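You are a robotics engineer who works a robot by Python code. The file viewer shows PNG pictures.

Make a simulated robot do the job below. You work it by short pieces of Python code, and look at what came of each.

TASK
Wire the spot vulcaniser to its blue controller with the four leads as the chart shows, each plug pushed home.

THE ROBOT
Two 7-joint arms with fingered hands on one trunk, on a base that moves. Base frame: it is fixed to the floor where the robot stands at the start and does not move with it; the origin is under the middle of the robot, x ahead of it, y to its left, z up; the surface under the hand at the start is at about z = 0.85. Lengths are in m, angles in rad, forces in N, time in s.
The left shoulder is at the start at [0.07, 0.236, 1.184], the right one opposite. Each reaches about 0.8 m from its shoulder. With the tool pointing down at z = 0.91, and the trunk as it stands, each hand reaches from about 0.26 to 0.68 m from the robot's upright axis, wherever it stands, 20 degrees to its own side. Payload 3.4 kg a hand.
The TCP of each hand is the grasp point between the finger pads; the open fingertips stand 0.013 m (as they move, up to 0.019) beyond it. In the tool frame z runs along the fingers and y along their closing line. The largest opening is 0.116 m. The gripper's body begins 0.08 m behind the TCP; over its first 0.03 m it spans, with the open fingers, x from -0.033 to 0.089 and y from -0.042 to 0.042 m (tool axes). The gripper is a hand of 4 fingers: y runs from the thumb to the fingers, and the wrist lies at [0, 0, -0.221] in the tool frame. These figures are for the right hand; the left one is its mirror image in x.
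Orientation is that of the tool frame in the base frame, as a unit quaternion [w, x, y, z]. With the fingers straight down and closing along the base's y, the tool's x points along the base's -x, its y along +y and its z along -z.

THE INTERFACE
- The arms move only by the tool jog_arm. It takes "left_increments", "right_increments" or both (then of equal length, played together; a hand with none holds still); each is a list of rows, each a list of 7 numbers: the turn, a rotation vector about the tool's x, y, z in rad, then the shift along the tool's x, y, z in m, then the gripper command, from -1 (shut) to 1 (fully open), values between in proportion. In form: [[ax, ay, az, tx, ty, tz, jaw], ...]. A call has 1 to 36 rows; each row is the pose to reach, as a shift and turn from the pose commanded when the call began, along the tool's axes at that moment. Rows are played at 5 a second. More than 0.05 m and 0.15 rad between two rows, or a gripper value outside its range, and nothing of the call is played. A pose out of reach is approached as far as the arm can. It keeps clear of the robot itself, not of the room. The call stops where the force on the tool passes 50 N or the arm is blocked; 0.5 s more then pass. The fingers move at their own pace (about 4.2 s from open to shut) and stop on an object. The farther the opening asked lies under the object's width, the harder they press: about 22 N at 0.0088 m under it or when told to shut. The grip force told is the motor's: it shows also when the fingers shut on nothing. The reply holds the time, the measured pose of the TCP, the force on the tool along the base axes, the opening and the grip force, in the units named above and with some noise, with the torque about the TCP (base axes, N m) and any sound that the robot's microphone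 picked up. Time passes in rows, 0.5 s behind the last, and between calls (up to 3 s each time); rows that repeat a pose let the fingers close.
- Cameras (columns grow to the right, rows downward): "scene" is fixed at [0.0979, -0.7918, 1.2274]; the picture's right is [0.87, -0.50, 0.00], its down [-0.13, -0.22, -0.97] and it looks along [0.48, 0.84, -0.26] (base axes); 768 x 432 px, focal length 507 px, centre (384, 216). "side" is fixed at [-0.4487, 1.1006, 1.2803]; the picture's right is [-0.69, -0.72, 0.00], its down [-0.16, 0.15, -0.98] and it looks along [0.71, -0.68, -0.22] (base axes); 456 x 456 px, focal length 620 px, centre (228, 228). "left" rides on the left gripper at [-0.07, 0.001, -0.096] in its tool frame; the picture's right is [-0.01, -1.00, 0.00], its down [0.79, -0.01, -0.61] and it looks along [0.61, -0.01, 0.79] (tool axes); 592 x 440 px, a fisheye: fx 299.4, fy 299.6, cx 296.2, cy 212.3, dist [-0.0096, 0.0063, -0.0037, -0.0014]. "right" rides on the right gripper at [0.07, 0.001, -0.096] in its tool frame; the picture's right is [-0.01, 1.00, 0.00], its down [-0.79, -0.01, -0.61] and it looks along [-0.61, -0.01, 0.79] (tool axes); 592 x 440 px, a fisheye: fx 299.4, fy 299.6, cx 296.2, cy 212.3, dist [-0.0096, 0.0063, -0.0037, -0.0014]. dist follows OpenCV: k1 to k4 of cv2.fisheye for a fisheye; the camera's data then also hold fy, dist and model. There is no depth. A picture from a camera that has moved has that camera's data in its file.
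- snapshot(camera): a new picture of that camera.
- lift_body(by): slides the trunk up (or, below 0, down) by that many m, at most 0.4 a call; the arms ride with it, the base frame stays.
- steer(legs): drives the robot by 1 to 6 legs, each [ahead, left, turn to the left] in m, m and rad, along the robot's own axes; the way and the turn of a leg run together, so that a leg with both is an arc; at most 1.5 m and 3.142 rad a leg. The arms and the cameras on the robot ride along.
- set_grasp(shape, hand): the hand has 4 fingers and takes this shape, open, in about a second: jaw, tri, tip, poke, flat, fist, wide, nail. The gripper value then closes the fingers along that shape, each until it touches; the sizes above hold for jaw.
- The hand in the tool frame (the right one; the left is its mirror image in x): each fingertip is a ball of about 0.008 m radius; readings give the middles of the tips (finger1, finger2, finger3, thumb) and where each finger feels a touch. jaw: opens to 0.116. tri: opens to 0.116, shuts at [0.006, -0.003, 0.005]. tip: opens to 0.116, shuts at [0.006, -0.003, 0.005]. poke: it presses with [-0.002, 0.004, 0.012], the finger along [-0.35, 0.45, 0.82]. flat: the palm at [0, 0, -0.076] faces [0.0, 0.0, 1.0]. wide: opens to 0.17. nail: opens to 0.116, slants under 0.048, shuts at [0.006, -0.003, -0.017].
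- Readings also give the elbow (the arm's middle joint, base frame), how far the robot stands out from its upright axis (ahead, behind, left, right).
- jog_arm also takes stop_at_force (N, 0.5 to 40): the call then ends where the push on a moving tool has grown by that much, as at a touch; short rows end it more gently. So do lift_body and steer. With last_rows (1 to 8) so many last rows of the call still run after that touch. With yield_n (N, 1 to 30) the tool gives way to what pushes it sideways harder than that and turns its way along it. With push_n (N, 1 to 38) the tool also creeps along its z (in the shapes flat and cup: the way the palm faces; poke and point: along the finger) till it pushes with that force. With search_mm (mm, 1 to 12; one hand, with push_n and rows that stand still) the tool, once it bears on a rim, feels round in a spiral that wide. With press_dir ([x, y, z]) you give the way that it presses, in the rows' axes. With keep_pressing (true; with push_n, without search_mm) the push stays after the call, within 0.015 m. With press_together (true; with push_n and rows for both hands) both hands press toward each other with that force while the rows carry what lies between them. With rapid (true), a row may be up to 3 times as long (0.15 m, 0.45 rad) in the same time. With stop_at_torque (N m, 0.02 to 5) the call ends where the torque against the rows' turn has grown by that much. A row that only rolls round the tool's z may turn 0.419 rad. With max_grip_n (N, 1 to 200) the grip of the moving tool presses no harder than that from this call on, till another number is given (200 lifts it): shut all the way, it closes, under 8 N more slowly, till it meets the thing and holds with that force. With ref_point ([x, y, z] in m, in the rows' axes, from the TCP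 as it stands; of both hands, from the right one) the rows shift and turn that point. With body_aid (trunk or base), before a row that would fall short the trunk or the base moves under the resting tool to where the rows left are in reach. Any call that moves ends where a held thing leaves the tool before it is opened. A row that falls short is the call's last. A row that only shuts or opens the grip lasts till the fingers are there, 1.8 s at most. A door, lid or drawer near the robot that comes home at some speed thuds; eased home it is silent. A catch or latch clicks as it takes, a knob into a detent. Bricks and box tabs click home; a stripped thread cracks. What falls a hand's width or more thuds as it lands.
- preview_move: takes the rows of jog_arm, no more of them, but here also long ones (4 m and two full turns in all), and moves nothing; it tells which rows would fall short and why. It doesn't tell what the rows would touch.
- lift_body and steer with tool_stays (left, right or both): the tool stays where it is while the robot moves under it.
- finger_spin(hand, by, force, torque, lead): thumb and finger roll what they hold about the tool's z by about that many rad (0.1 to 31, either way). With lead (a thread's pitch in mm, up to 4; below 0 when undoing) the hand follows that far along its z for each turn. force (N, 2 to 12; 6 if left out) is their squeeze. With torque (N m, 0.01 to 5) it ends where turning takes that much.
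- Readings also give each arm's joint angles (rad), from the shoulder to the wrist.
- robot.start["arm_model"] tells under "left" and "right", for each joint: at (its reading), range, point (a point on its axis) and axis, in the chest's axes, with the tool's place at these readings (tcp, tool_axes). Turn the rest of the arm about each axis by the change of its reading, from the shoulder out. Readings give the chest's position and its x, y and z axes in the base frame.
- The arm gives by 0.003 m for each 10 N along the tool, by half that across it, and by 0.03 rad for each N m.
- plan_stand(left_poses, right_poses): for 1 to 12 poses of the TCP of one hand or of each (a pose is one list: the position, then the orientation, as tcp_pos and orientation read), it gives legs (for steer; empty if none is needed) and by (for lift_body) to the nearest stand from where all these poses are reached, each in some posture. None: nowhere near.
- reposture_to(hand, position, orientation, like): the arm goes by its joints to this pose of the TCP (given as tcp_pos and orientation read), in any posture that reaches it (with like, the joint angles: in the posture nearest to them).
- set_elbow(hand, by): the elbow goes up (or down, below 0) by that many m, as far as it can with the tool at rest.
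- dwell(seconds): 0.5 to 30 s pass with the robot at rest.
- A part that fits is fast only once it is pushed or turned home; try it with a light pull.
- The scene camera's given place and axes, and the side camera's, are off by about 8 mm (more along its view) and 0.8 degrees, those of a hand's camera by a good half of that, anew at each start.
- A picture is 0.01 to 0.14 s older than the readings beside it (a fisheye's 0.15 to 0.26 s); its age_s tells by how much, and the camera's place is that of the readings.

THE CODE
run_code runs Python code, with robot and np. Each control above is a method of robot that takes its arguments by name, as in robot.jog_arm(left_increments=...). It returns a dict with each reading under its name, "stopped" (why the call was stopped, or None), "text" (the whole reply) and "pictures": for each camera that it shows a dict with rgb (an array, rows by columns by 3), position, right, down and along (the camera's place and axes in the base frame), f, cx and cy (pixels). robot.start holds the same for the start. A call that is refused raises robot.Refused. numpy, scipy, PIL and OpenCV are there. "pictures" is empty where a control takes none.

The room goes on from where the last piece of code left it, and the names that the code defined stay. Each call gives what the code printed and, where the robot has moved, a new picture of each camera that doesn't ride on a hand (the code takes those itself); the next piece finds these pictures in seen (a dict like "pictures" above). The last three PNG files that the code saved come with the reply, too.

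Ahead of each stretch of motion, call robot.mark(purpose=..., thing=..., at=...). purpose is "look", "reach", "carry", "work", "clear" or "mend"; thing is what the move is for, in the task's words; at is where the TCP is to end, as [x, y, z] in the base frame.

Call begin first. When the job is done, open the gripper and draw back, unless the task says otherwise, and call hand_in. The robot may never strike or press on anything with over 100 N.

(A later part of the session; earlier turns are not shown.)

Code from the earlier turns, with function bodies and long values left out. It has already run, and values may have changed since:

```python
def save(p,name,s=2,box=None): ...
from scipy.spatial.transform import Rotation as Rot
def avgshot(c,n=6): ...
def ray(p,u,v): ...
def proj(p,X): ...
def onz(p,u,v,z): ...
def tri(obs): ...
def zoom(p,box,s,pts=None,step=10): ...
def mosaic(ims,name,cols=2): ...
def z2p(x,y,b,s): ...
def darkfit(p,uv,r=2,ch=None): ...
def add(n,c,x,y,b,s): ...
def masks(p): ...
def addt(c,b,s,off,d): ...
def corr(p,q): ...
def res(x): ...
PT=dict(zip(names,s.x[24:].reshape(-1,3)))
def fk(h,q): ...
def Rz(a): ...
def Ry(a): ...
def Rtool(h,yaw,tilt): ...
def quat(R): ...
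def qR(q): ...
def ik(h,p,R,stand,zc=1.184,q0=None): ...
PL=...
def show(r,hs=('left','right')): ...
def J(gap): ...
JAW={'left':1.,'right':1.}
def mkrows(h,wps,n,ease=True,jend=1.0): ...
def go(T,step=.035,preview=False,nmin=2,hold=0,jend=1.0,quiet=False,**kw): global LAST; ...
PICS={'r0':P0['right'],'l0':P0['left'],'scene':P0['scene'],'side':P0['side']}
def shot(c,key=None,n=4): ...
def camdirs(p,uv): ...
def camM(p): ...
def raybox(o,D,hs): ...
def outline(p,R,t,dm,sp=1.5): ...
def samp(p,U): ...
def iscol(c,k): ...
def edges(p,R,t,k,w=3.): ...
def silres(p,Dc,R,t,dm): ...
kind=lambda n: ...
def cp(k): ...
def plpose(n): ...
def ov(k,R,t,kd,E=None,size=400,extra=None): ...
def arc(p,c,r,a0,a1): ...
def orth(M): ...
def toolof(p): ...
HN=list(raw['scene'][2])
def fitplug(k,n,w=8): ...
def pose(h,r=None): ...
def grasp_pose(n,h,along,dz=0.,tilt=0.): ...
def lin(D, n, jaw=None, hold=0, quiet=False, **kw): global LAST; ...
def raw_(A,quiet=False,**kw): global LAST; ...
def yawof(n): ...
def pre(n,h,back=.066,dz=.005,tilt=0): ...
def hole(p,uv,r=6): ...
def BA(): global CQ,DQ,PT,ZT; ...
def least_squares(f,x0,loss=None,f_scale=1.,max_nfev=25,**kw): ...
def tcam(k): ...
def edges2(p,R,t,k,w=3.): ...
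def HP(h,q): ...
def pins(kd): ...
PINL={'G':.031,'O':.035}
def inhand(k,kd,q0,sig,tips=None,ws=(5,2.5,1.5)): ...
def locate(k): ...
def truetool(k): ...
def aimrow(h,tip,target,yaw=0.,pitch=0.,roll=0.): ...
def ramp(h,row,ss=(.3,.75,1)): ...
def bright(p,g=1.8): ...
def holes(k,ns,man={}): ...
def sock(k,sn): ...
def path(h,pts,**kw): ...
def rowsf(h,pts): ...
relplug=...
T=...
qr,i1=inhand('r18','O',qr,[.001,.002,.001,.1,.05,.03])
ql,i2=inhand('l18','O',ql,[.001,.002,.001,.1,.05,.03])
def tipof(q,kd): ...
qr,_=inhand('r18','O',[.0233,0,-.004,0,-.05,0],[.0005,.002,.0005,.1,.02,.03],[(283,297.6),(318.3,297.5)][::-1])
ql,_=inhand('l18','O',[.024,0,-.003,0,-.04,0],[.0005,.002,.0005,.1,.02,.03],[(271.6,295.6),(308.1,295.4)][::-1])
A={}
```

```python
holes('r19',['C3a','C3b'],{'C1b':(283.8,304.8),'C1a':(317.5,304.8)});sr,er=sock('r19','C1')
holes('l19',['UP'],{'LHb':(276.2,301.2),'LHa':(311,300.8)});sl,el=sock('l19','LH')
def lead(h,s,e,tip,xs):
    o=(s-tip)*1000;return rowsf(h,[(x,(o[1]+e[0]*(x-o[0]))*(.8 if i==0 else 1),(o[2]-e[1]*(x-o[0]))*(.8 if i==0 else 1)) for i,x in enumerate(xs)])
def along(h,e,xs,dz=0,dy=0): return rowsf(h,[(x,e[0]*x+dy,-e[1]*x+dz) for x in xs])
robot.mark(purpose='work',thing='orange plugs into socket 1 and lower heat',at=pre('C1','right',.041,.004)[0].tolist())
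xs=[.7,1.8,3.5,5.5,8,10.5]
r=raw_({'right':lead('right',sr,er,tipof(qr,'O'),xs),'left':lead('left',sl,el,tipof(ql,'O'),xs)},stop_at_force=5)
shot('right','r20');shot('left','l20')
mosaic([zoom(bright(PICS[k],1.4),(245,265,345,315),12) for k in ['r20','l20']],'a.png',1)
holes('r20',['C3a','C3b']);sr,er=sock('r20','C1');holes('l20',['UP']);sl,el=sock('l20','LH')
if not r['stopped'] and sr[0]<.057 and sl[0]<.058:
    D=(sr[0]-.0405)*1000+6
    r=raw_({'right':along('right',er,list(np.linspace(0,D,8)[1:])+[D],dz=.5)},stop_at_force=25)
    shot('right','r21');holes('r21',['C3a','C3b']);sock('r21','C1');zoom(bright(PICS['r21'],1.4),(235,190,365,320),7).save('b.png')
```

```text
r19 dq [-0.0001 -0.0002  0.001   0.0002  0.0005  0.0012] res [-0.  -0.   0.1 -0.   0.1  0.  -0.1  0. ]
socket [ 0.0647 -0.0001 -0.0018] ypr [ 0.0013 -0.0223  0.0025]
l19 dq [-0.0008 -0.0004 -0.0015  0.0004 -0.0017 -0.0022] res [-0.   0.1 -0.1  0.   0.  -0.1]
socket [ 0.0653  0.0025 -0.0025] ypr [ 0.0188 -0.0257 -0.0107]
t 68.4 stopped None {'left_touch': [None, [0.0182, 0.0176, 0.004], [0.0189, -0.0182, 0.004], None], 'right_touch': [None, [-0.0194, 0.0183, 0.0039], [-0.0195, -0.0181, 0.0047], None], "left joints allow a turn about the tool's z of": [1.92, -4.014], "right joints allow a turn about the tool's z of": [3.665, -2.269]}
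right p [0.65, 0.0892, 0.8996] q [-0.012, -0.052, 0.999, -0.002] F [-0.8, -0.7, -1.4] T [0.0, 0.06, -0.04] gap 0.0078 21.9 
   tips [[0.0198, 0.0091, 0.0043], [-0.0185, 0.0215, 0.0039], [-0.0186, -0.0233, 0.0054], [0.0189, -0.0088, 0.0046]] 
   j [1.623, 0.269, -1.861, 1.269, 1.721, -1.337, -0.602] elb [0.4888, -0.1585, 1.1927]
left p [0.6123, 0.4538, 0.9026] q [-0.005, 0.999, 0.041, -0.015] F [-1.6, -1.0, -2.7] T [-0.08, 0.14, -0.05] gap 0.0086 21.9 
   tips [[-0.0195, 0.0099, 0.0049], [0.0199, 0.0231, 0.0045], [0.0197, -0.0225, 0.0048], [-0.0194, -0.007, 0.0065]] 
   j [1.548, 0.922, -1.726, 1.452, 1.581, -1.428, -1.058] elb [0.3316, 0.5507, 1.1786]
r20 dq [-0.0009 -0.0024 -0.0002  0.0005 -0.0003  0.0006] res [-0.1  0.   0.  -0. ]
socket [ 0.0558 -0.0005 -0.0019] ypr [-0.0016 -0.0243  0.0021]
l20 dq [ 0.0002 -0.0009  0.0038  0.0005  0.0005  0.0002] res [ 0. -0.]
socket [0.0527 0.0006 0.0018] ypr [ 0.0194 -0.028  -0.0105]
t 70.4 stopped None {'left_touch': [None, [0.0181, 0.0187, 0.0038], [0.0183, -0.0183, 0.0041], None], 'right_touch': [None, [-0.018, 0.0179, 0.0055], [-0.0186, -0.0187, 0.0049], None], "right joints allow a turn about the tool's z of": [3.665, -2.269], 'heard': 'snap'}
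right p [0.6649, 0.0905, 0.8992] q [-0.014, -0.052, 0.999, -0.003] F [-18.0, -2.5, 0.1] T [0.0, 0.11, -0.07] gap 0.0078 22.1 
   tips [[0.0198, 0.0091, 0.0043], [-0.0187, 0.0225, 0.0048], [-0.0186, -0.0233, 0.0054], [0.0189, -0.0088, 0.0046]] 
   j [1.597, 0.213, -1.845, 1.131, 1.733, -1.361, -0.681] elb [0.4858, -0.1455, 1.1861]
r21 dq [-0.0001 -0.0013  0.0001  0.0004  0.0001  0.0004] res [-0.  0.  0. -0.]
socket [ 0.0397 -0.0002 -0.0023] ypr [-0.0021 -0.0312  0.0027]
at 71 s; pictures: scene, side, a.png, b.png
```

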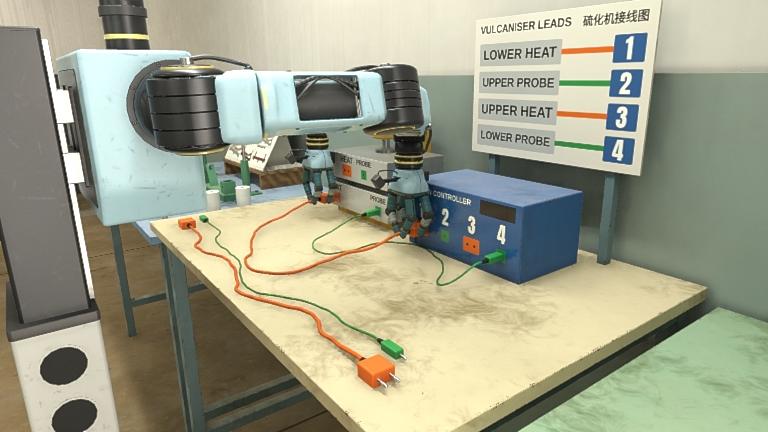

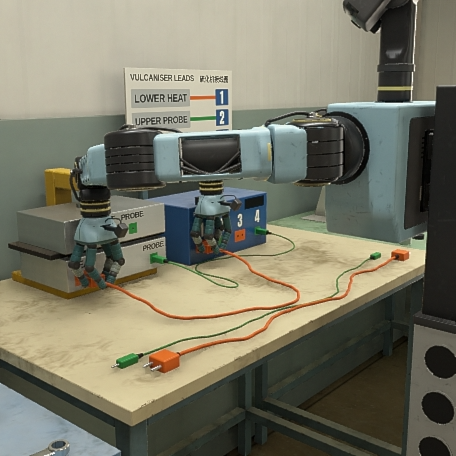

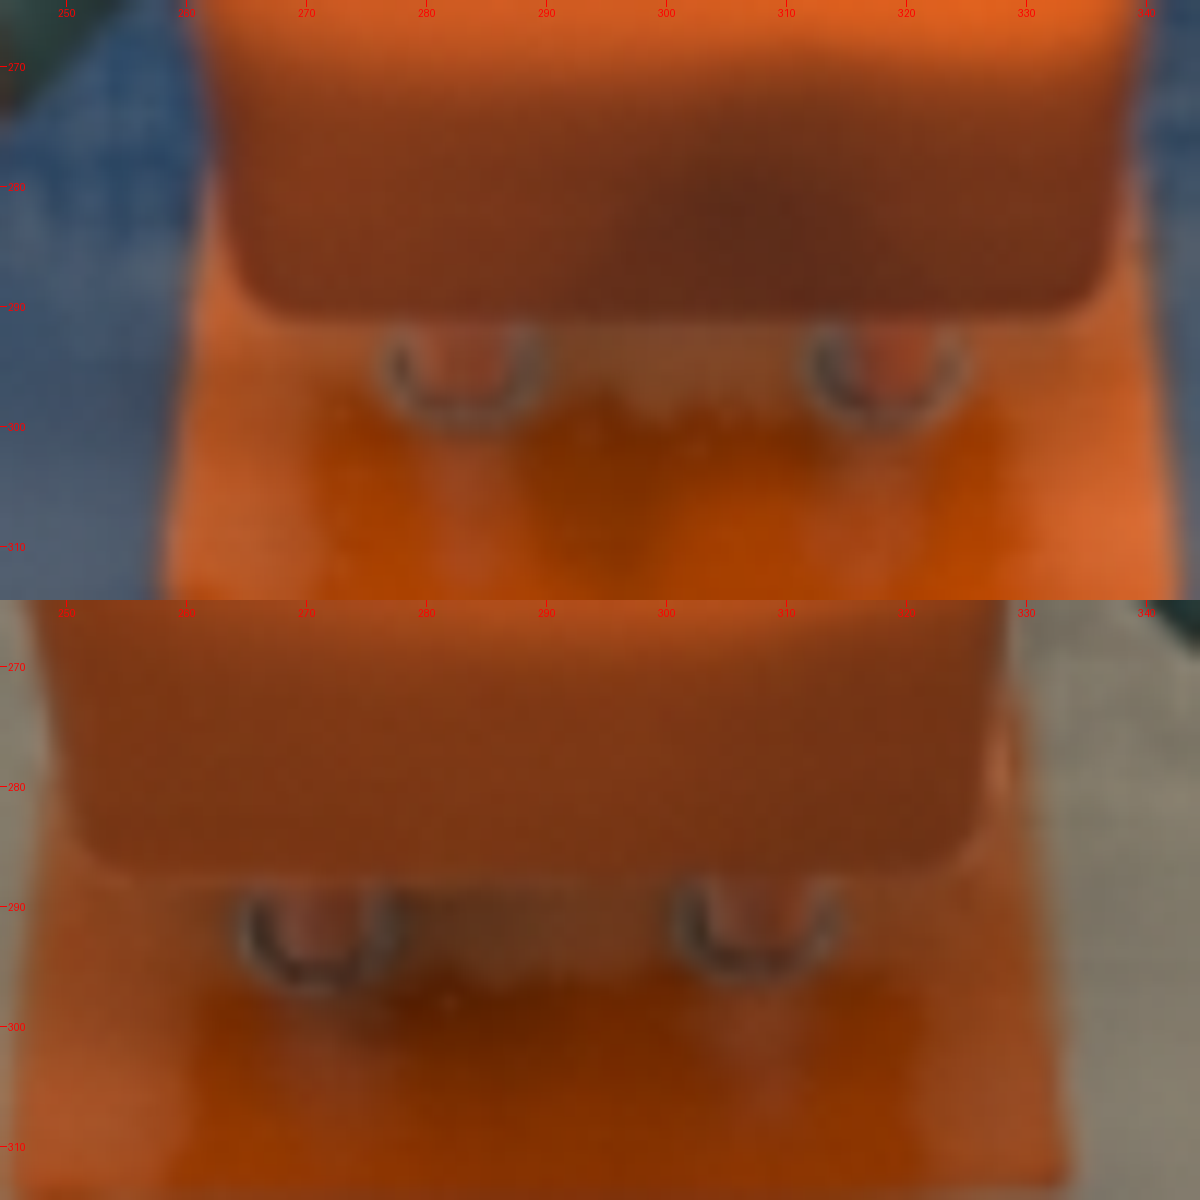

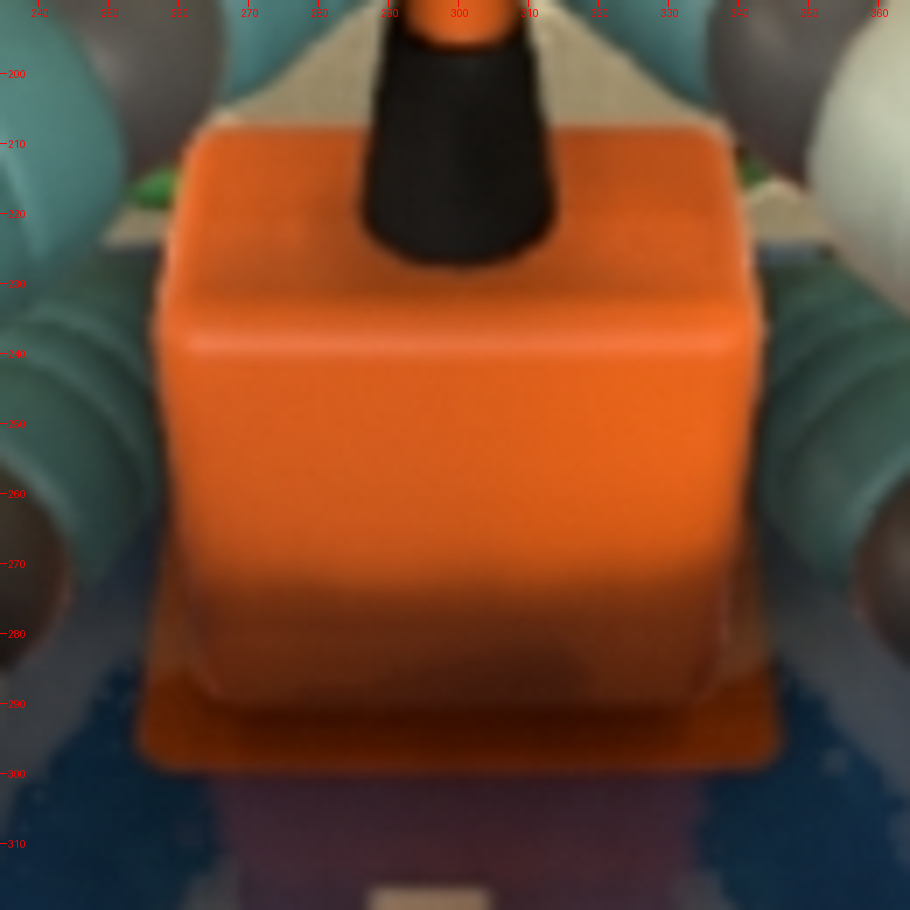

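```python
r=raw_({'right':along('right',er,[-3,-6,-8,-8,-8])})
shot('right','r22');holes('r22',['C3a','C3b']);s2,_=sock('r22','C1')
robot.mark(purpose='work',thing='orange plug into lower heat socket',at=pre('LH','left',.041,.004)[0].tolist())
D=22;A={'left':along('left',el,list(np.linspace(0,D,8)[1:])+[D],dz=-.5)}
if r['right_mean force'][0]>1.5 and s2[0]<.0415: A['right']=rowsf('right',[(1,0,0,J(.05))]*8)
r=raw_(A,stop_at_force=25)
shot('left','l21');holes('l21',['UP']);sock('l21','LH')
mosaic([zoom(bright(PICS[k],1.4),(235,190,365,320),6) for k in ['r22','l21']],'a.png')
```

```text
t 71.6 stopped None {'left_mean force': [-3.4, -1.53, -1.05], 'left_touch': [None, [0.0175, 0.018, 0.0041], [0.0187, -0.0177, 0.0039], None], 'right_mean force': [-3.13, -0.98, -1.26], 'right_touch': [None, [-0.019, 0.0182, 0.0053], [-0.019, -0.0183, 0.0051], None], "right joints allow a turn about the tool's z of": [3.665, -2.269]}
right p [0.664, 0.0909, 0.8988] q [-0.012, -0.05, 0.999, -0.002] F [-2.0, -1.6, -1.2] T [-0.02, 0.07, -0.04] gap 0.0078 21.9 
   tips [[0.0198, 0.0091, 0.0043], [-0.0187, 0.0225, 0.0048], [-0.0186, -0.0233, 0.0054], [0.0189, -0.0088, 0.0046]] 
   j [1.604, 0.23, -1.843, 1.173, 1.723, -1.354, -0.654] elb [0.4894, -0.1464, 1.186]
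r22 dq [-0.0004 -0.0013 -0.0002  0.0004 -0.0003  0.0004] res [ 0. -0. -0. -0.]
socket [ 0.0396  0.0003 -0.0021] ypr [ 0.0021 -0.025   0.004 ]
t 73.5 stopped None {'left_touch': [None, [0.0183, 0.0177, 0.0042], [0.0189, -0.0178, 0.0045], None], 'right_touch': [None, [-0.0192, 0.0171, 0.0044], [-0.0186, -0.0182, 0.0047], None], "left joints allow a turn about the tool's z of": [1.745, -4.014], 'heard': 'snap'}
left p [0.629, 0.456, 0.9025] q [-0.006, 0.999, 0.041, -0.019] F [-23.7, -4.1, 1.4] T [-0.03, 0.07, -0.06] gap 0.0088 21.8 
   tips [[-0.0195, 0.0099, 0.0049], [0.0199, 0.0231, 0.0045], [0.0194, -0.0219, 0.0043], [-0.019, -0.0083, 0.0047]] 
   j [1.532, 0.848, -1.714, 1.326, 1.593, -1.436, -1.112] elb [0.347, 0.536, 1.1769]
l21 dq [ 0.     -0.0002  0.0003  0.0001  0.0001  0.0001] res [ 0. -0.]
socket [ 0.0392 -0.0006 -0.0011] ypr [ 0.0222 -0.0378 -0.0116]
at 74 s; pictures: scene, side, a.png
```

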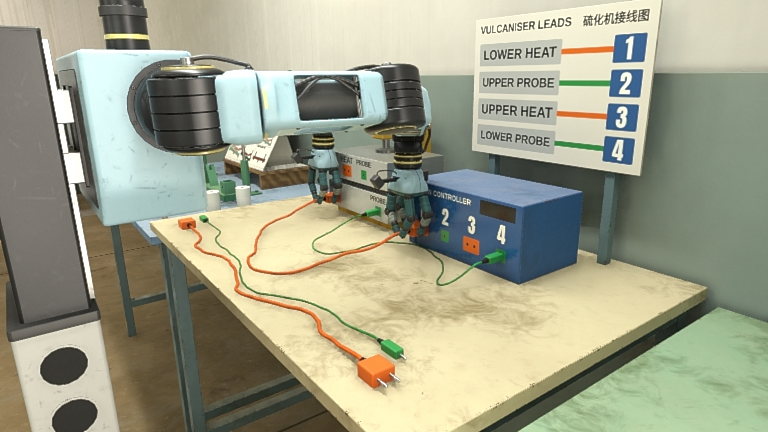

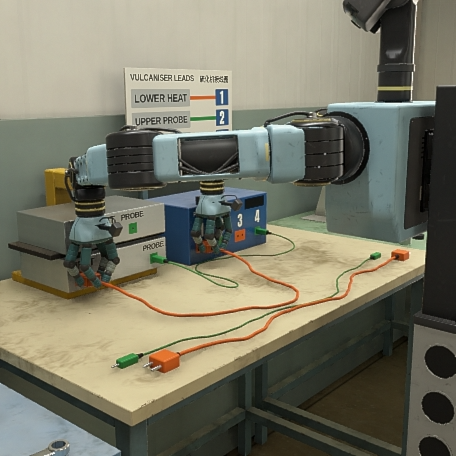

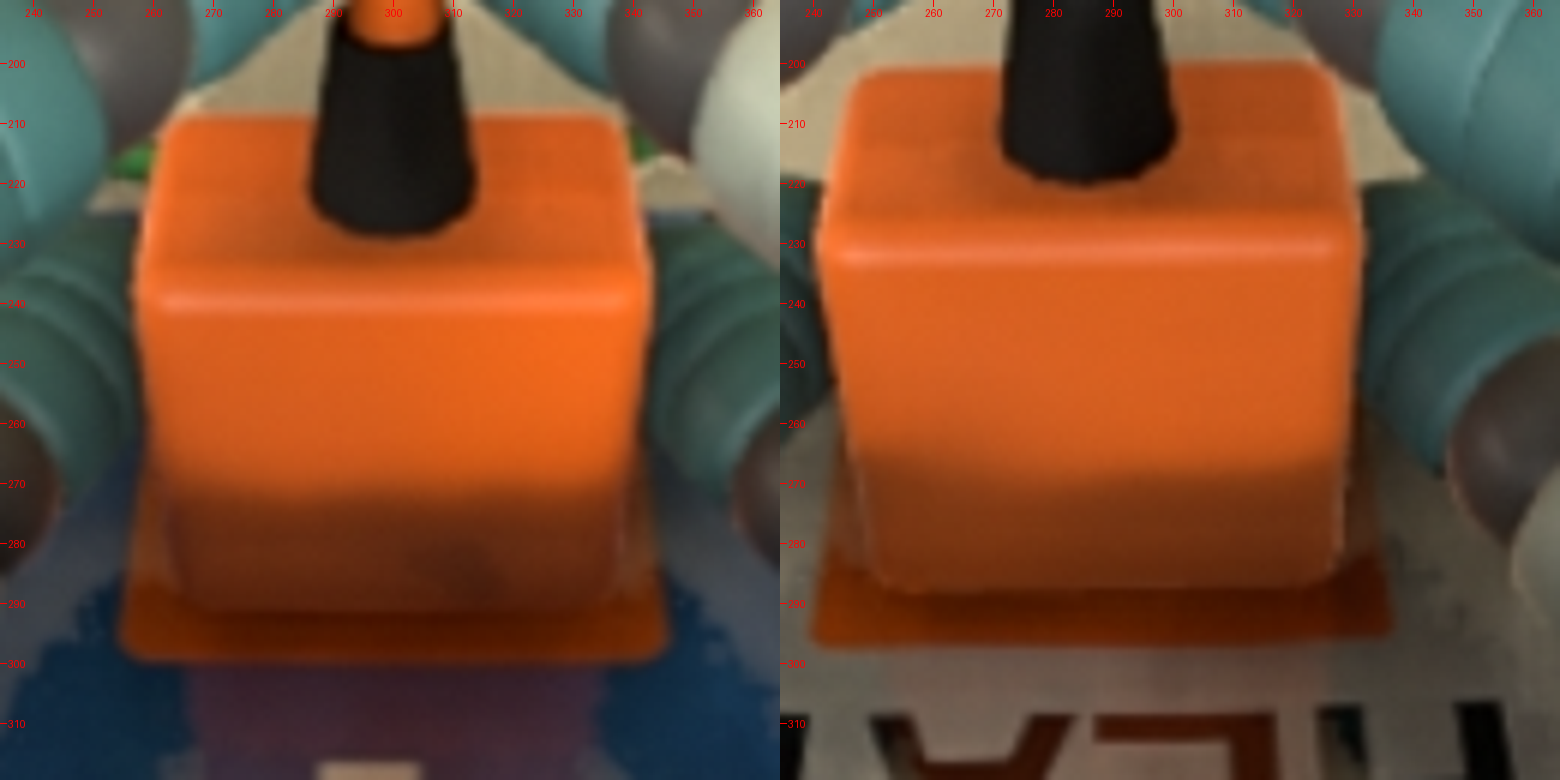

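```python
robot.mark(purpose='work',thing='orange plugs in socket 1 and lower heat, light pull',at=pose('left')[0].tolist())
r=raw_({'right':along('right',er,[0,-2,-4.3,-4.3,-4.3]),'left':along('left',el,[-5,-9,-12,-12,-12])})
shot('right','r23');holes('r23',['C3a','C3b']);s1,_=sock('r23','C1');shot('left','l23');holes('l23',['UP']);s2,_=sock('l23','LH')
mosaic([zoom(bright(PICS[k],1.4),(235,190,365,320),6) for k in ['r23','l23']],'a.png')
if r['right_mean force'][0]>1.5 and r['left_mean force'][0]>1.5 and s1[0]<.0415 and s2[0]<.0425:
    robot.mark(purpose='clear',thing='orange plugs in socket 1 and lower heat',at=(pose('right')[0]+[-.01,0,.07]).tolist())
    j=J(.05)
    raw_({h:rowsf(h,[(2,0,0,j)]*4+[(1,0,0,j)]) for h in JAW})
```

```text
t 74.8 stopped None {'left_mean force': [-0.84, 0.74, 0.16], 'left_touch': [None, [0.0192, 0.0189, 0.0039], [0.0189, -0.0181, 0.0037], None], 'right_mean force': [7.03, -1.0, -0.31], 'right_touch': [None, [-0.0198, 0.0176, 0.0055], [-0.0187, -0.0177, 0.0046], None], "left joints allow a turn about the tool's z of": [1.92, -4.014], "right joints allow a turn about the tool's z of": [3.665, -2.269]}
right p [0.6635, 0.091, 0.8987] q [-0.01, -0.051, 0.999, 0.0] F [8.1, -2.6, -0.2] T [-0.02, -0.01, -0.07] gap 0.0078 22.0 
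   tips [[0.0198, 0.0091, 0.0043], [-0.0187, 0.0225, 0.0048], [-0.0186, -0.0233, 0.0054], [0.0189, -0.0088, 0.0046]] 
   j [1.627, 0.241, -1.864, 1.206, 1.737, -1.339, -0.637] elb [0.4844, -0.1512, 1.1907]
left p [0.6278, 0.4547, 0.9016] q [-0.006, 0.999, 0.041, -0.015] F [1.8, 0.1, -1.8] T [0.02, -0.04, -0.04] gap 0.0088 22.7 
   tips [[-0.0195, 0.0099, 0.0049], [0.0199, 0.0231, 0.0045], [0.0184, -0.023, 0.0049], [-0.019, -0.0083, 0.0047]] 
   j [1.567, 0.887, -1.751, 1.395, 1.6, -1.417, -1.082] elb [0.3415, 0.5421, 1.1785]
r23 dq [-0.0007 -0.001  -0.0005  0.0003 -0.0004  0.0005] res [-0.   0.  -0.  -0.1]
socket [ 0.0407  0.     -0.0022] ypr [ 0.0006 -0.0215  0.0032]
l23 dq [ 0.0009  0.0004  0.0019  0.0001  0.0006 -0.0003] res [ 0. -0.]
socket [ 0.0389 -0.0019 -0.0005] ypr [ 0.021  -0.0254 -0.013 ]
at 75 s; pictures: scene, side, a.png
```

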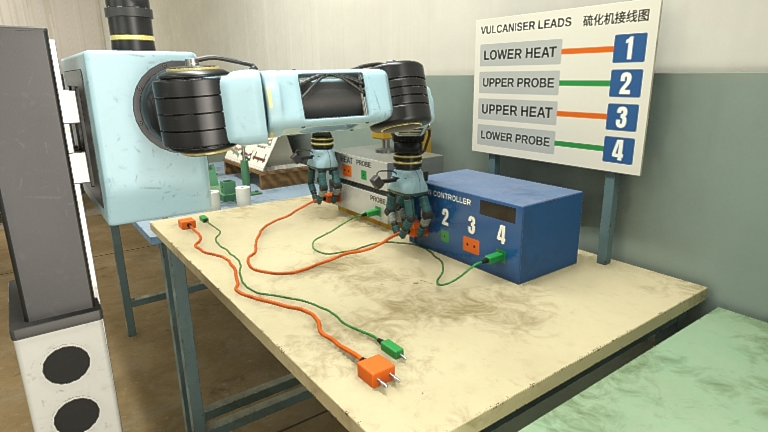

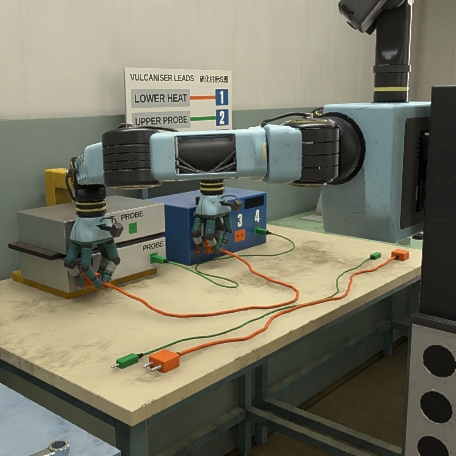

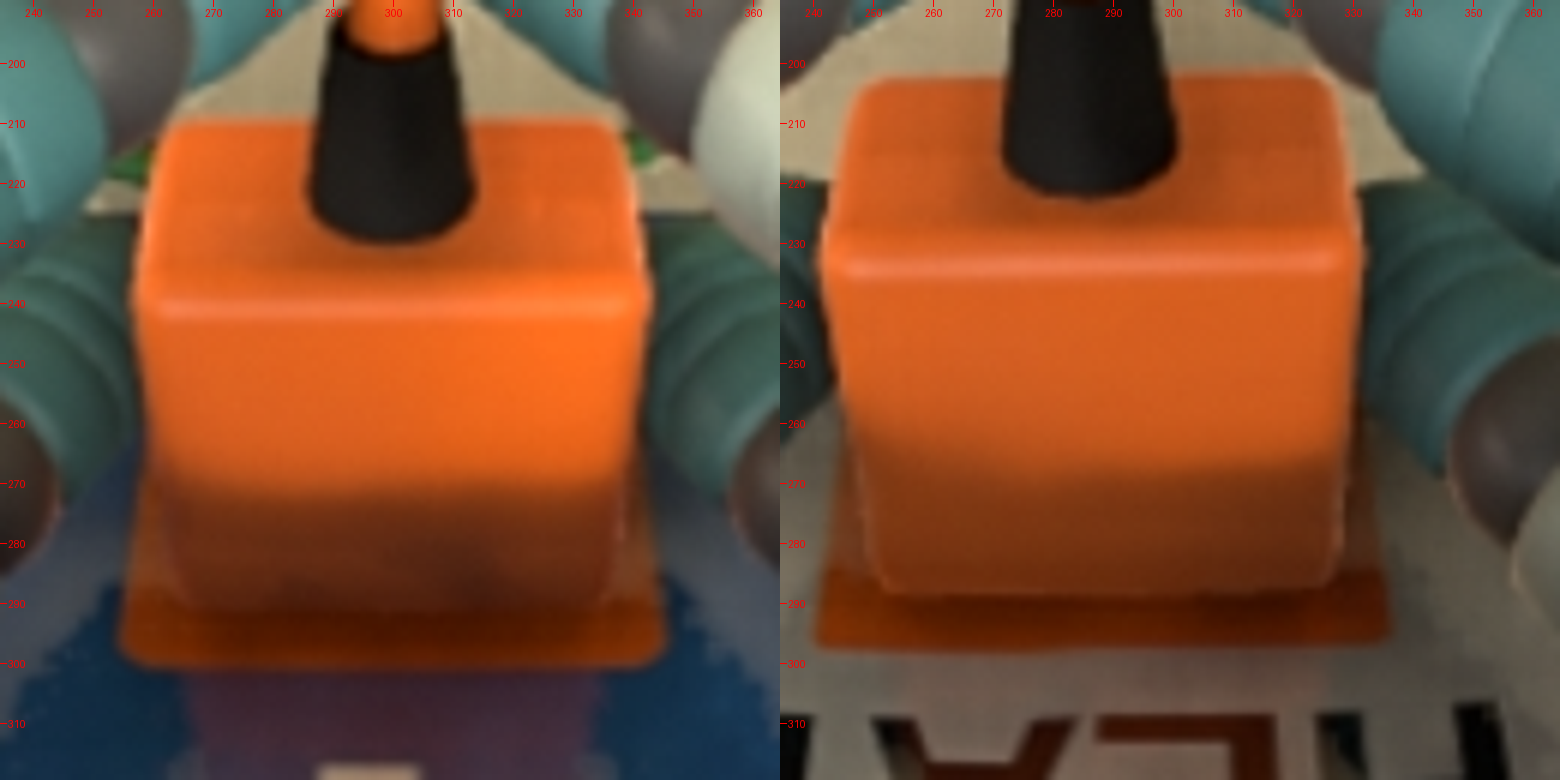

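```python
j=J(.05)
r=raw_({'right':rowsf('right',[(1.5,0,0,j)]*4),'left':along('left',el,[-1]*4)})
shot('left','l24')
if r['left_mean force'][0]>1.5:
    robot.mark(purpose='clear',thing='orange plugs in socket 1 and lower heat',at=(pose('right')[0]+[-.01,0,.07]).tolist())
    raw_({'left':rowsf('left',[(1,0,0,j)]*5),'right':rowsf('right',[(x,0,0,j) for x in (0,0,-1,-2,-3)])})
shot('left','l25');shot('right','r25')
mosaic([zoom(bright(PICS[k],1.4),(215,140,385,320),3) for k in ['l24','l25','r25']],'a.png',3)
shot('scene','s25');shot('side','d25')
for k,n in [('s25','BR'),('s25','AR'),('d25','BL'),('d25','AL')]: print(n,fitplug(k,n)[0]-PL[n])
```

```text
t 76.6 stopped None {'left_mean force': [8.97, 0.42, -2.26], 'left_touch': [None, [0.0183, 0.0188, 0.0039], [0.0191, -0.0178, 0.0037], None], 'right_mean force': [0.99, -0.18, 0.13], "left joints allow a turn about the tool's z of": [1.92, -4.014], "right joints allow a turn about the tool's z of": [3.665, -2.269]}
right p [0.6613, 0.0899, 0.9] q [-0.011, -0.051, 0.999, -0.002] F [-0.2, 0.5, -0.2] T [0.0, 0.03, -0.02] gap 0.0509 0.1 
   tips [[0.0191, 0.0329, 0.0047], [-0.0193, 0.0334, 0.0034], [-0.0187, -0.0338, 0.0048], [0.0189, -0.0322, 0.0046]] 
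   j [1.628, 0.248, -1.864, 1.218, 1.737, -1.34, -0.634] elb [0.4863, -0.1531, 1.1933]
left p [0.6274, 0.4548, 0.9019] q [-0.004, 0.999, 0.04, -0.013] F [9.6, -0.4, -2.8] T [-0.04, 0.02, -0.05] gap 0.0088 21.8 
   tips [[-0.0195, 0.0099, 0.0049], [0.0199, 0.0231, 0.0045], [0.0184, -0.023, 0.0049], [-0.019, -0.0083, 0.0047]] 
   j [1.567, 0.888, -1.749, 1.398, 1.599, -1.415, -1.082] elb [0.3405, 0.5437, 1.1809]
t 79.8 stopped None {"left joints allow a turn about the tool's z of": [1.92, -4.014], "right joints allow a turn about the tool's z of": [3.665, -2.269]}
left p [0.6235, 0.4537, 0.9011] q [-0.006, 0.999, 0.042, -0.014] F [0.1, 0.2, 0.8] T [0.02, 0.0, -0.02] gap 0.0506 0.0 
   tips [[-0.018, 0.0336, 0.0046], [0.0184, 0.034, 0.0039], [0.0185, -0.033, 0.0041], [-0.0189, -0.0328, 0.004]] 
   j [1.564, 0.885, -1.749, 1.396, 1.599, -1.417, -1.079] elb [0.34, 0.5434, 1.176]
right p [0.6573, 0.0902, 0.9] q [-0.011, -0.051, 0.999, -0.002] F [-0.7, -0.3, -0.2] T [-0.03, -0.03, 0.0] gap 0.0509 0.1 
   tips [[0.0191, 0.0329, 0.0047], [-0.0193, 0.0334, 0.0034], [-0.0187, -0.0338, 0.0048], [0.0189, -0.0322, 0.0046]] 
   j [1.625, 0.251, -1.866, 1.229, 1.733, -1.337, -0.628] elb [0.4862, -0.1515, 1.1918]
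BR [0.0001 0.0002 0.0019]
AR [ 0.     -0.0001  0.0008]
BL [ 0.0004 -0.0026 -0.0016]
AL [ 0.0009 -0.0001 -0.0065]
at 80 s; pictures: scene, side, a.png
```

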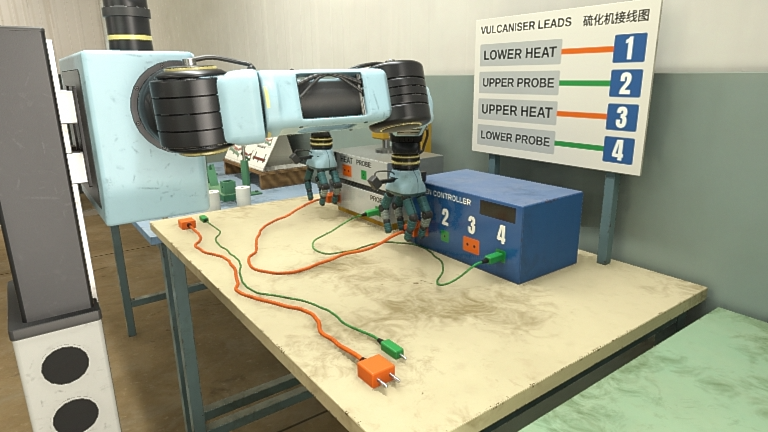

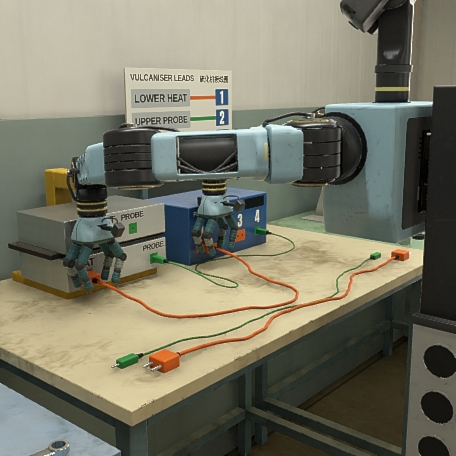

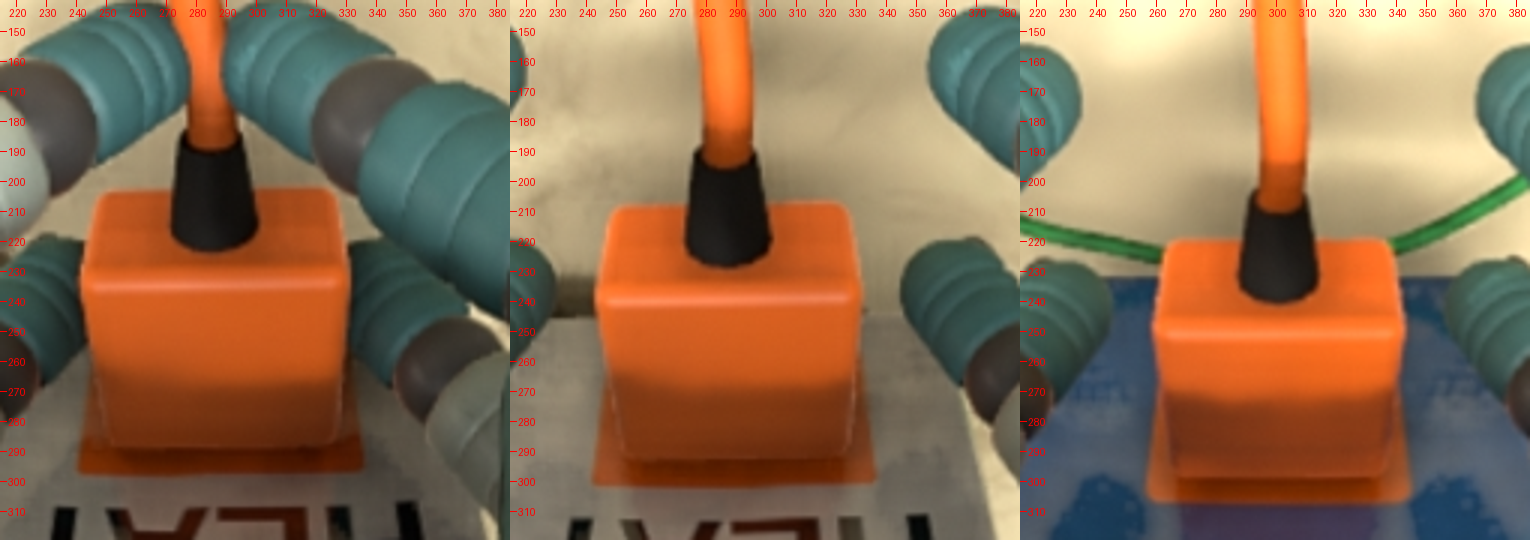

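```python
LAST=robot.lift_body(by=.07);show(LAST)
pr_,Rr=grasp_pose('BR','right',-.022,.006);pl_,Rl=grasp_pose('BL','left',-.023,.006)
T={'right':[((0.53,-0.08,0.965),Rtool('right',-.8,0),J(.03)),(pr_+[0,0,.04],Rr,J(.027)),(pr_,Rr)],
   'left':[((0.47,0.52,0.965),Rtool('left',.95,0),J(.03)),(pl_+[0,0,.04],Rl,J(.027)),(pl_,Rl)]}
go(T,preview=True)
```

```text
t 81.4 stopped None {}
left p [0.6236, 0.4554, 0.9721] q [-0.006, 0.999, 0.042, -0.015] F [0.2, 0.6, -1.3] T [-0.02, 0.04, -0.02] gap 0.0506 0.0 
   tips [[-0.018, 0.0336, 0.0046], [0.0184, 0.034, 0.0039], [0.0185, -0.033, 0.0041], [-0.0189, -0.0328, 0.004]] 
   j [1.58, 0.885, -1.766, 1.396, 1.609, -1.414, -1.079] elb [0.3387, 0.5413, 1.2493]
right p [0.6565, 0.0887, 0.9678] q [-0.011, -0.051, 0.999, -0.002] F [0.3, 0.0, 1.3] T [-0.02, -0.01, -0.02] gap 0.0509 0.0 
   tips [[0.0191, 0.0329, 0.0047], [-0.0193, 0.0334, 0.0034], [-0.0187, -0.0338, 0.0048], [0.0189, -0.0322, 0.0046]] 
   j [1.635, 0.251, -1.874, 1.234, 1.745, -1.335, -0.627] elb [0.4872, -0.1539, 1.2632]
22 every row is in reach
left fingertips at the last pose, as now bent (base frame): [[0.367, 0.545, 0.867], [0.364, 0.583, 0.867], [0.298, 0.576, 0.866], [0.302, 0.538, 0.866]]
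right fingertips at the last pose, as now bent (base frame): [[0.446, -0.21, 0.863], [0.45, -0.248, 0.864], [0.383, -0.255, 0.864], [0.379, -0.217, 0.863]]
at 81 s; pictures: scene, side
```

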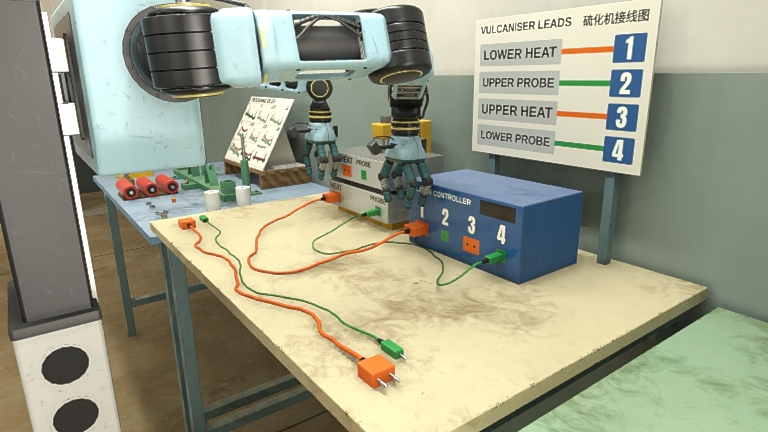

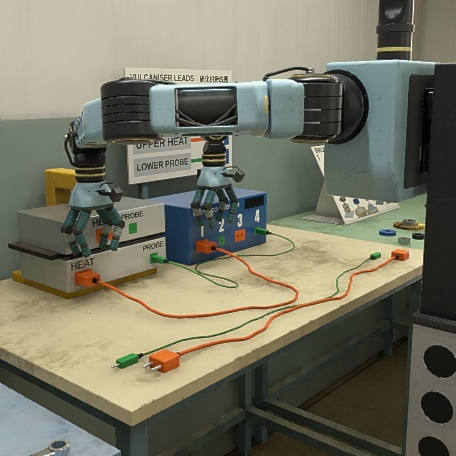

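```python
shot('right','r26');shot('left','l26')
robot.mark(purpose='reach',thing='near green lead, its two plugs',at=(pr_-[0,0,.006]).tolist())
go(T,step=.038)
shot('right','r27');shot('left','l27')
(qr,i1),(ql,i2)=relplug('r27','BR'),relplug('l27','BL');mosaic([i1,i2],'a.png')
mosaic([zoom(PICS[k],(0,0,592,440),1.3,proj(cp(k),np.array([PT[n] for n in HN])),50) for k in ['r26','l26','r27','l27']],'b.png',2)
```

```text
t 86.9 stopped None {"left joints allow a turn about the tool's z of": [3.316, -2.967], "right joints allow a turn about the tool's z of": [2.269, -3.665]}
right p [0.4146, -0.2322, 0.8688] q [-0.002, 0.668, 0.744, 0.0] F [0.5, 0.1, -0.1] T [0.03, 0.0, -0.01] gap 0.0272 0.0 
   tips [[0.0191, 0.0212, 0.0039], [-0.0196, 0.0219, 0.0044], [-0.0191, -0.0219, 0.0049], [0.0187, -0.0213, 0.0046]] 
   j [1.499, 1.724, -2.178, 2.347, 1.066, -1.098, 0.733] elb [0.223, -0.4123, 1.2413]
left p [0.3328, 0.5585, 0.8707] q [0.002, 0.67, 0.742, 0.0] F [-0.5, 0.7, 0.3] T [0.0, 0.02, 0.0] gap 0.0255 0.2 
   tips [[-0.019, 0.0214, 0.0056], [0.0201, 0.0208, 0.0045], [0.0188, -0.0201, 0.0051], [-0.0189, -0.0211, 0.0049]] 
   j [1.443, 1.904, -2.053, 2.152, 1.248, -1.049, 0.328] elb [0.0709, 0.5916, 1.2502]
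r27 q [ 0.0232  0.0003 -0.0111 -0.0045 -0.0003  0.0027] sd [0.0003 0.     0.0003 0.0033 0.0031 0.0029] rms 0.48 tip [ 0.0532  0.0002 -0.0111]
l27 q [ 0.0225 -0.0011 -0.0123 -0.0136 -0.0013  0.0037] sd [0.0003 0.     0.0003 0.0031 0.003  0.0029] rms 0.29 tip [ 0.0525 -0.0015 -0.0123]
at 87 s; pictures: scene, side, a.png, b.png
```

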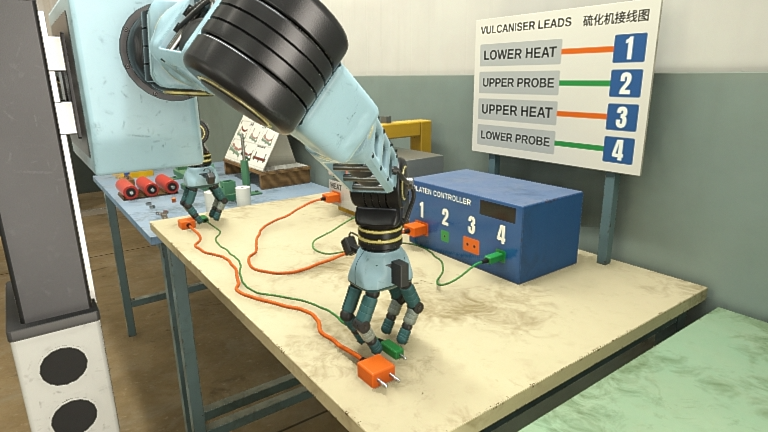

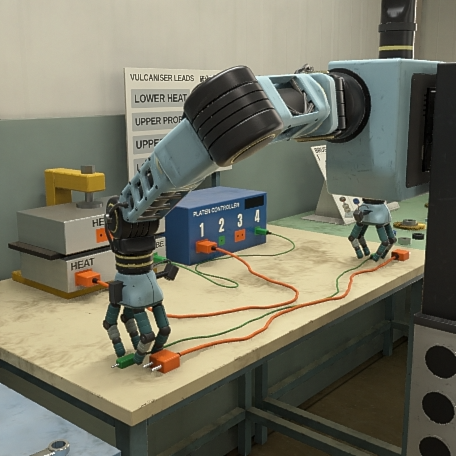

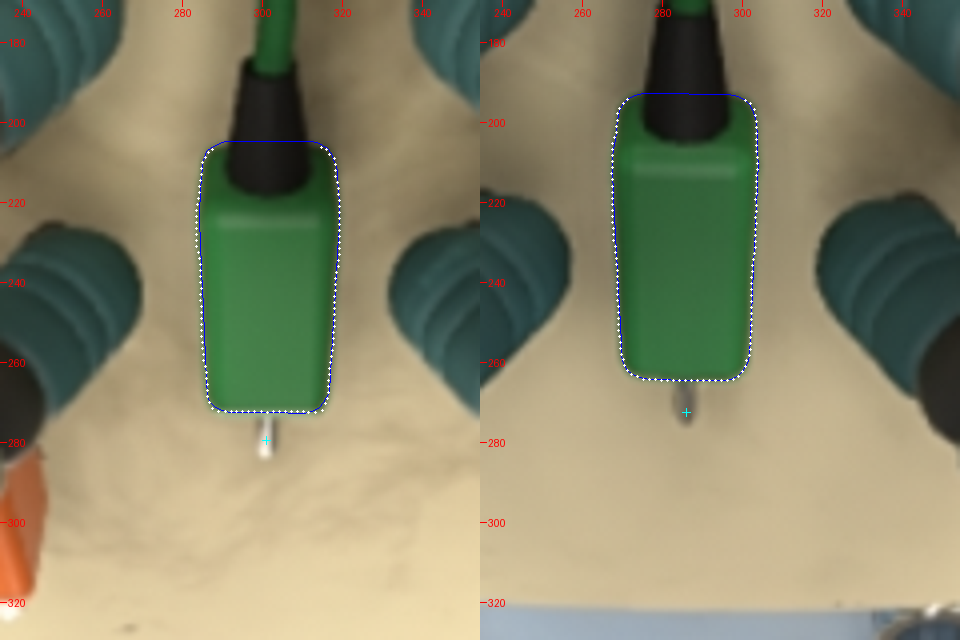

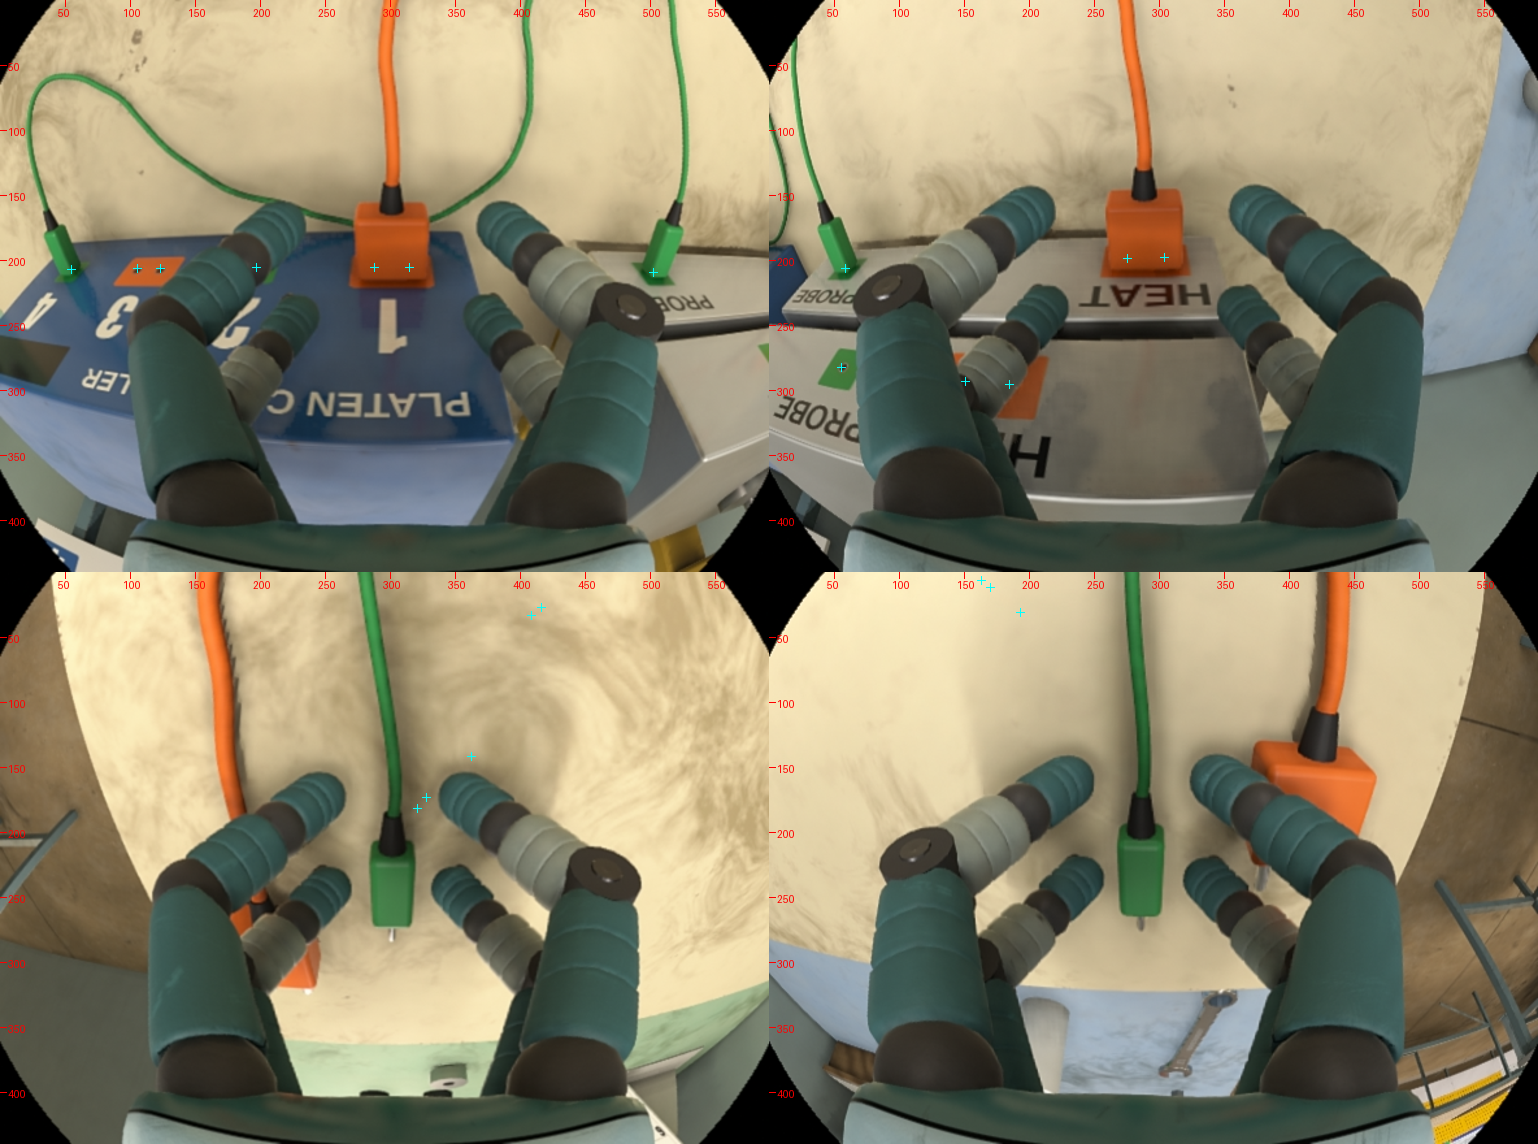

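```python
shot('side','d27');print('AL',fitplug('d27','AL')[0]-fitplug('d25','AL')[0])
j=J(.020)
raw_({'right':rowsf('right',[(.5,.3,-2,j),(1,.3,-4.8,j),(1,.3,-4.8,j)]+[(1,.3,-4.8,-1)]*3),'left':rowsf('left',[(0,-1.1,-2,j),(0,-1.1,-6,j),(0,-1.1,-6,j)]+[(0,-1.1,-6,-1)]*3)})
shot('right','r28');shot('left','l28')
qr,i1=inhand('r28','G',[.022,0,-.0063,0,0,0],[.002,.002,.001,.1,.02,.03]);ql,i2=inhand('l28','G',[.0225,0,-.0063,0,0,0],[.002,.002,.001,.1,.02,.03]);mosaic([i1,i2],'a.png')
T={'right':[((0.425,-0.225,0.895),Rtool('right',-1.3,0)),((0.54,-0.04,0.912),Rtool('right',-.2,0)),pre('C2','right',.065,.0065)],
   'left':[((0.345,0.55,0.90),Rtool('left',1.55,0)),((0.51,0.37,0.975),Rtool('left',.4,0)),pre('UP','left',.065,.006)]}
go(T,preview=True)
```

```text
AL [-0.0019  0.0005  0.021 ]
t 89.7 stopped None {'left_mean force': [-0.14, 0.15, 1.7], 'left_touch': [None, [0.0182, 0.0068, 0.0039], [0.0185, -0.0091, 0.0039], [-0.0176, -0.0049, 0.0115]], 'right_mean force': [-0.53, -0.03, 4.09], 'right_touch': [[0.0179, 0.0064, 0.0107], [-0.0191, 0.008, 0.0039], [-0.0196, -0.0076, 0.0036], [0.0169, -0.0051, 0.0121]], "left joints allow a turn about the tool's z of": [3.316, -2.793], "right joints allow a turn about the tool's z of": [2.269, -3.665]}
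right p [0.4136, -0.2318, 0.8632] q [-0.002, 0.667, 0.745, 0.001] F [-0.8, -0.8, 4.0] T [0.05, 0.05, 0.01] gap 0.0014 22.1 
   tips [[0.0191, 0.0078, 0.0043], [-0.0186, 0.0127, 0.0042], [-0.019, -0.0128, 0.0035], [0.0185, -0.0054, 0.0055]] 
   j [1.492, 1.716, -2.183, 2.335, 1.065, -1.082, 0.733] elb [0.2225, -0.4142, 1.2425]
left p [0.3322, 0.5596, 0.865] q [0.003, 0.67, 0.742, -0.001] F [-1.6, -0.1, 2.3] T [-0.03, -0.01, 0.0] gap 0.0 22.0 
   tips [[-0.0192, 0.0064, 0.0054], [0.0195, 0.0119, 0.0036], [0.0188, -0.0142, 0.0038], [-0.0186, -0.0059, 0.0061]] 
   j [1.438, 1.89, -2.065, 2.135, 1.246, -1.03, 0.326] elb [0.0747, 0.5903, 1.2525]
r28 q [ 0.0228  0.0002 -0.007  -0.0122  0.0008 -0.    ] sd [0.0004 0.0001 0.0005 0.0046 0.0147 0.0173] rms 0.34 tip [ 0.0528 -0.0002 -0.007 ]
l28 q [ 0.0212  0.0011 -0.0065  0.0494 -0.075  -0.0112] sd [0.0004 0.     0.0004 0.0036 0.0204 0.0141] rms 0.55 tip [ 0.051   0.0026 -0.0043]
21 every row is in reach
left fingertips at the last pose, as now bent (base frame): [[0.599, 0.304, 0.98], [0.638, 0.303, 0.981], [0.635, 0.329, 0.981], [0.598, 0.317, 0.98]]
right fingertips at the last pose, as now bent (base frame): [[0.629, 0.015, 0.894], [0.667, 0.024, 0.895], [0.669, -0.002, 0.895], [0.631, 0.001, 0.894]]
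at 92 s; pictures: scene, side, a.png
```

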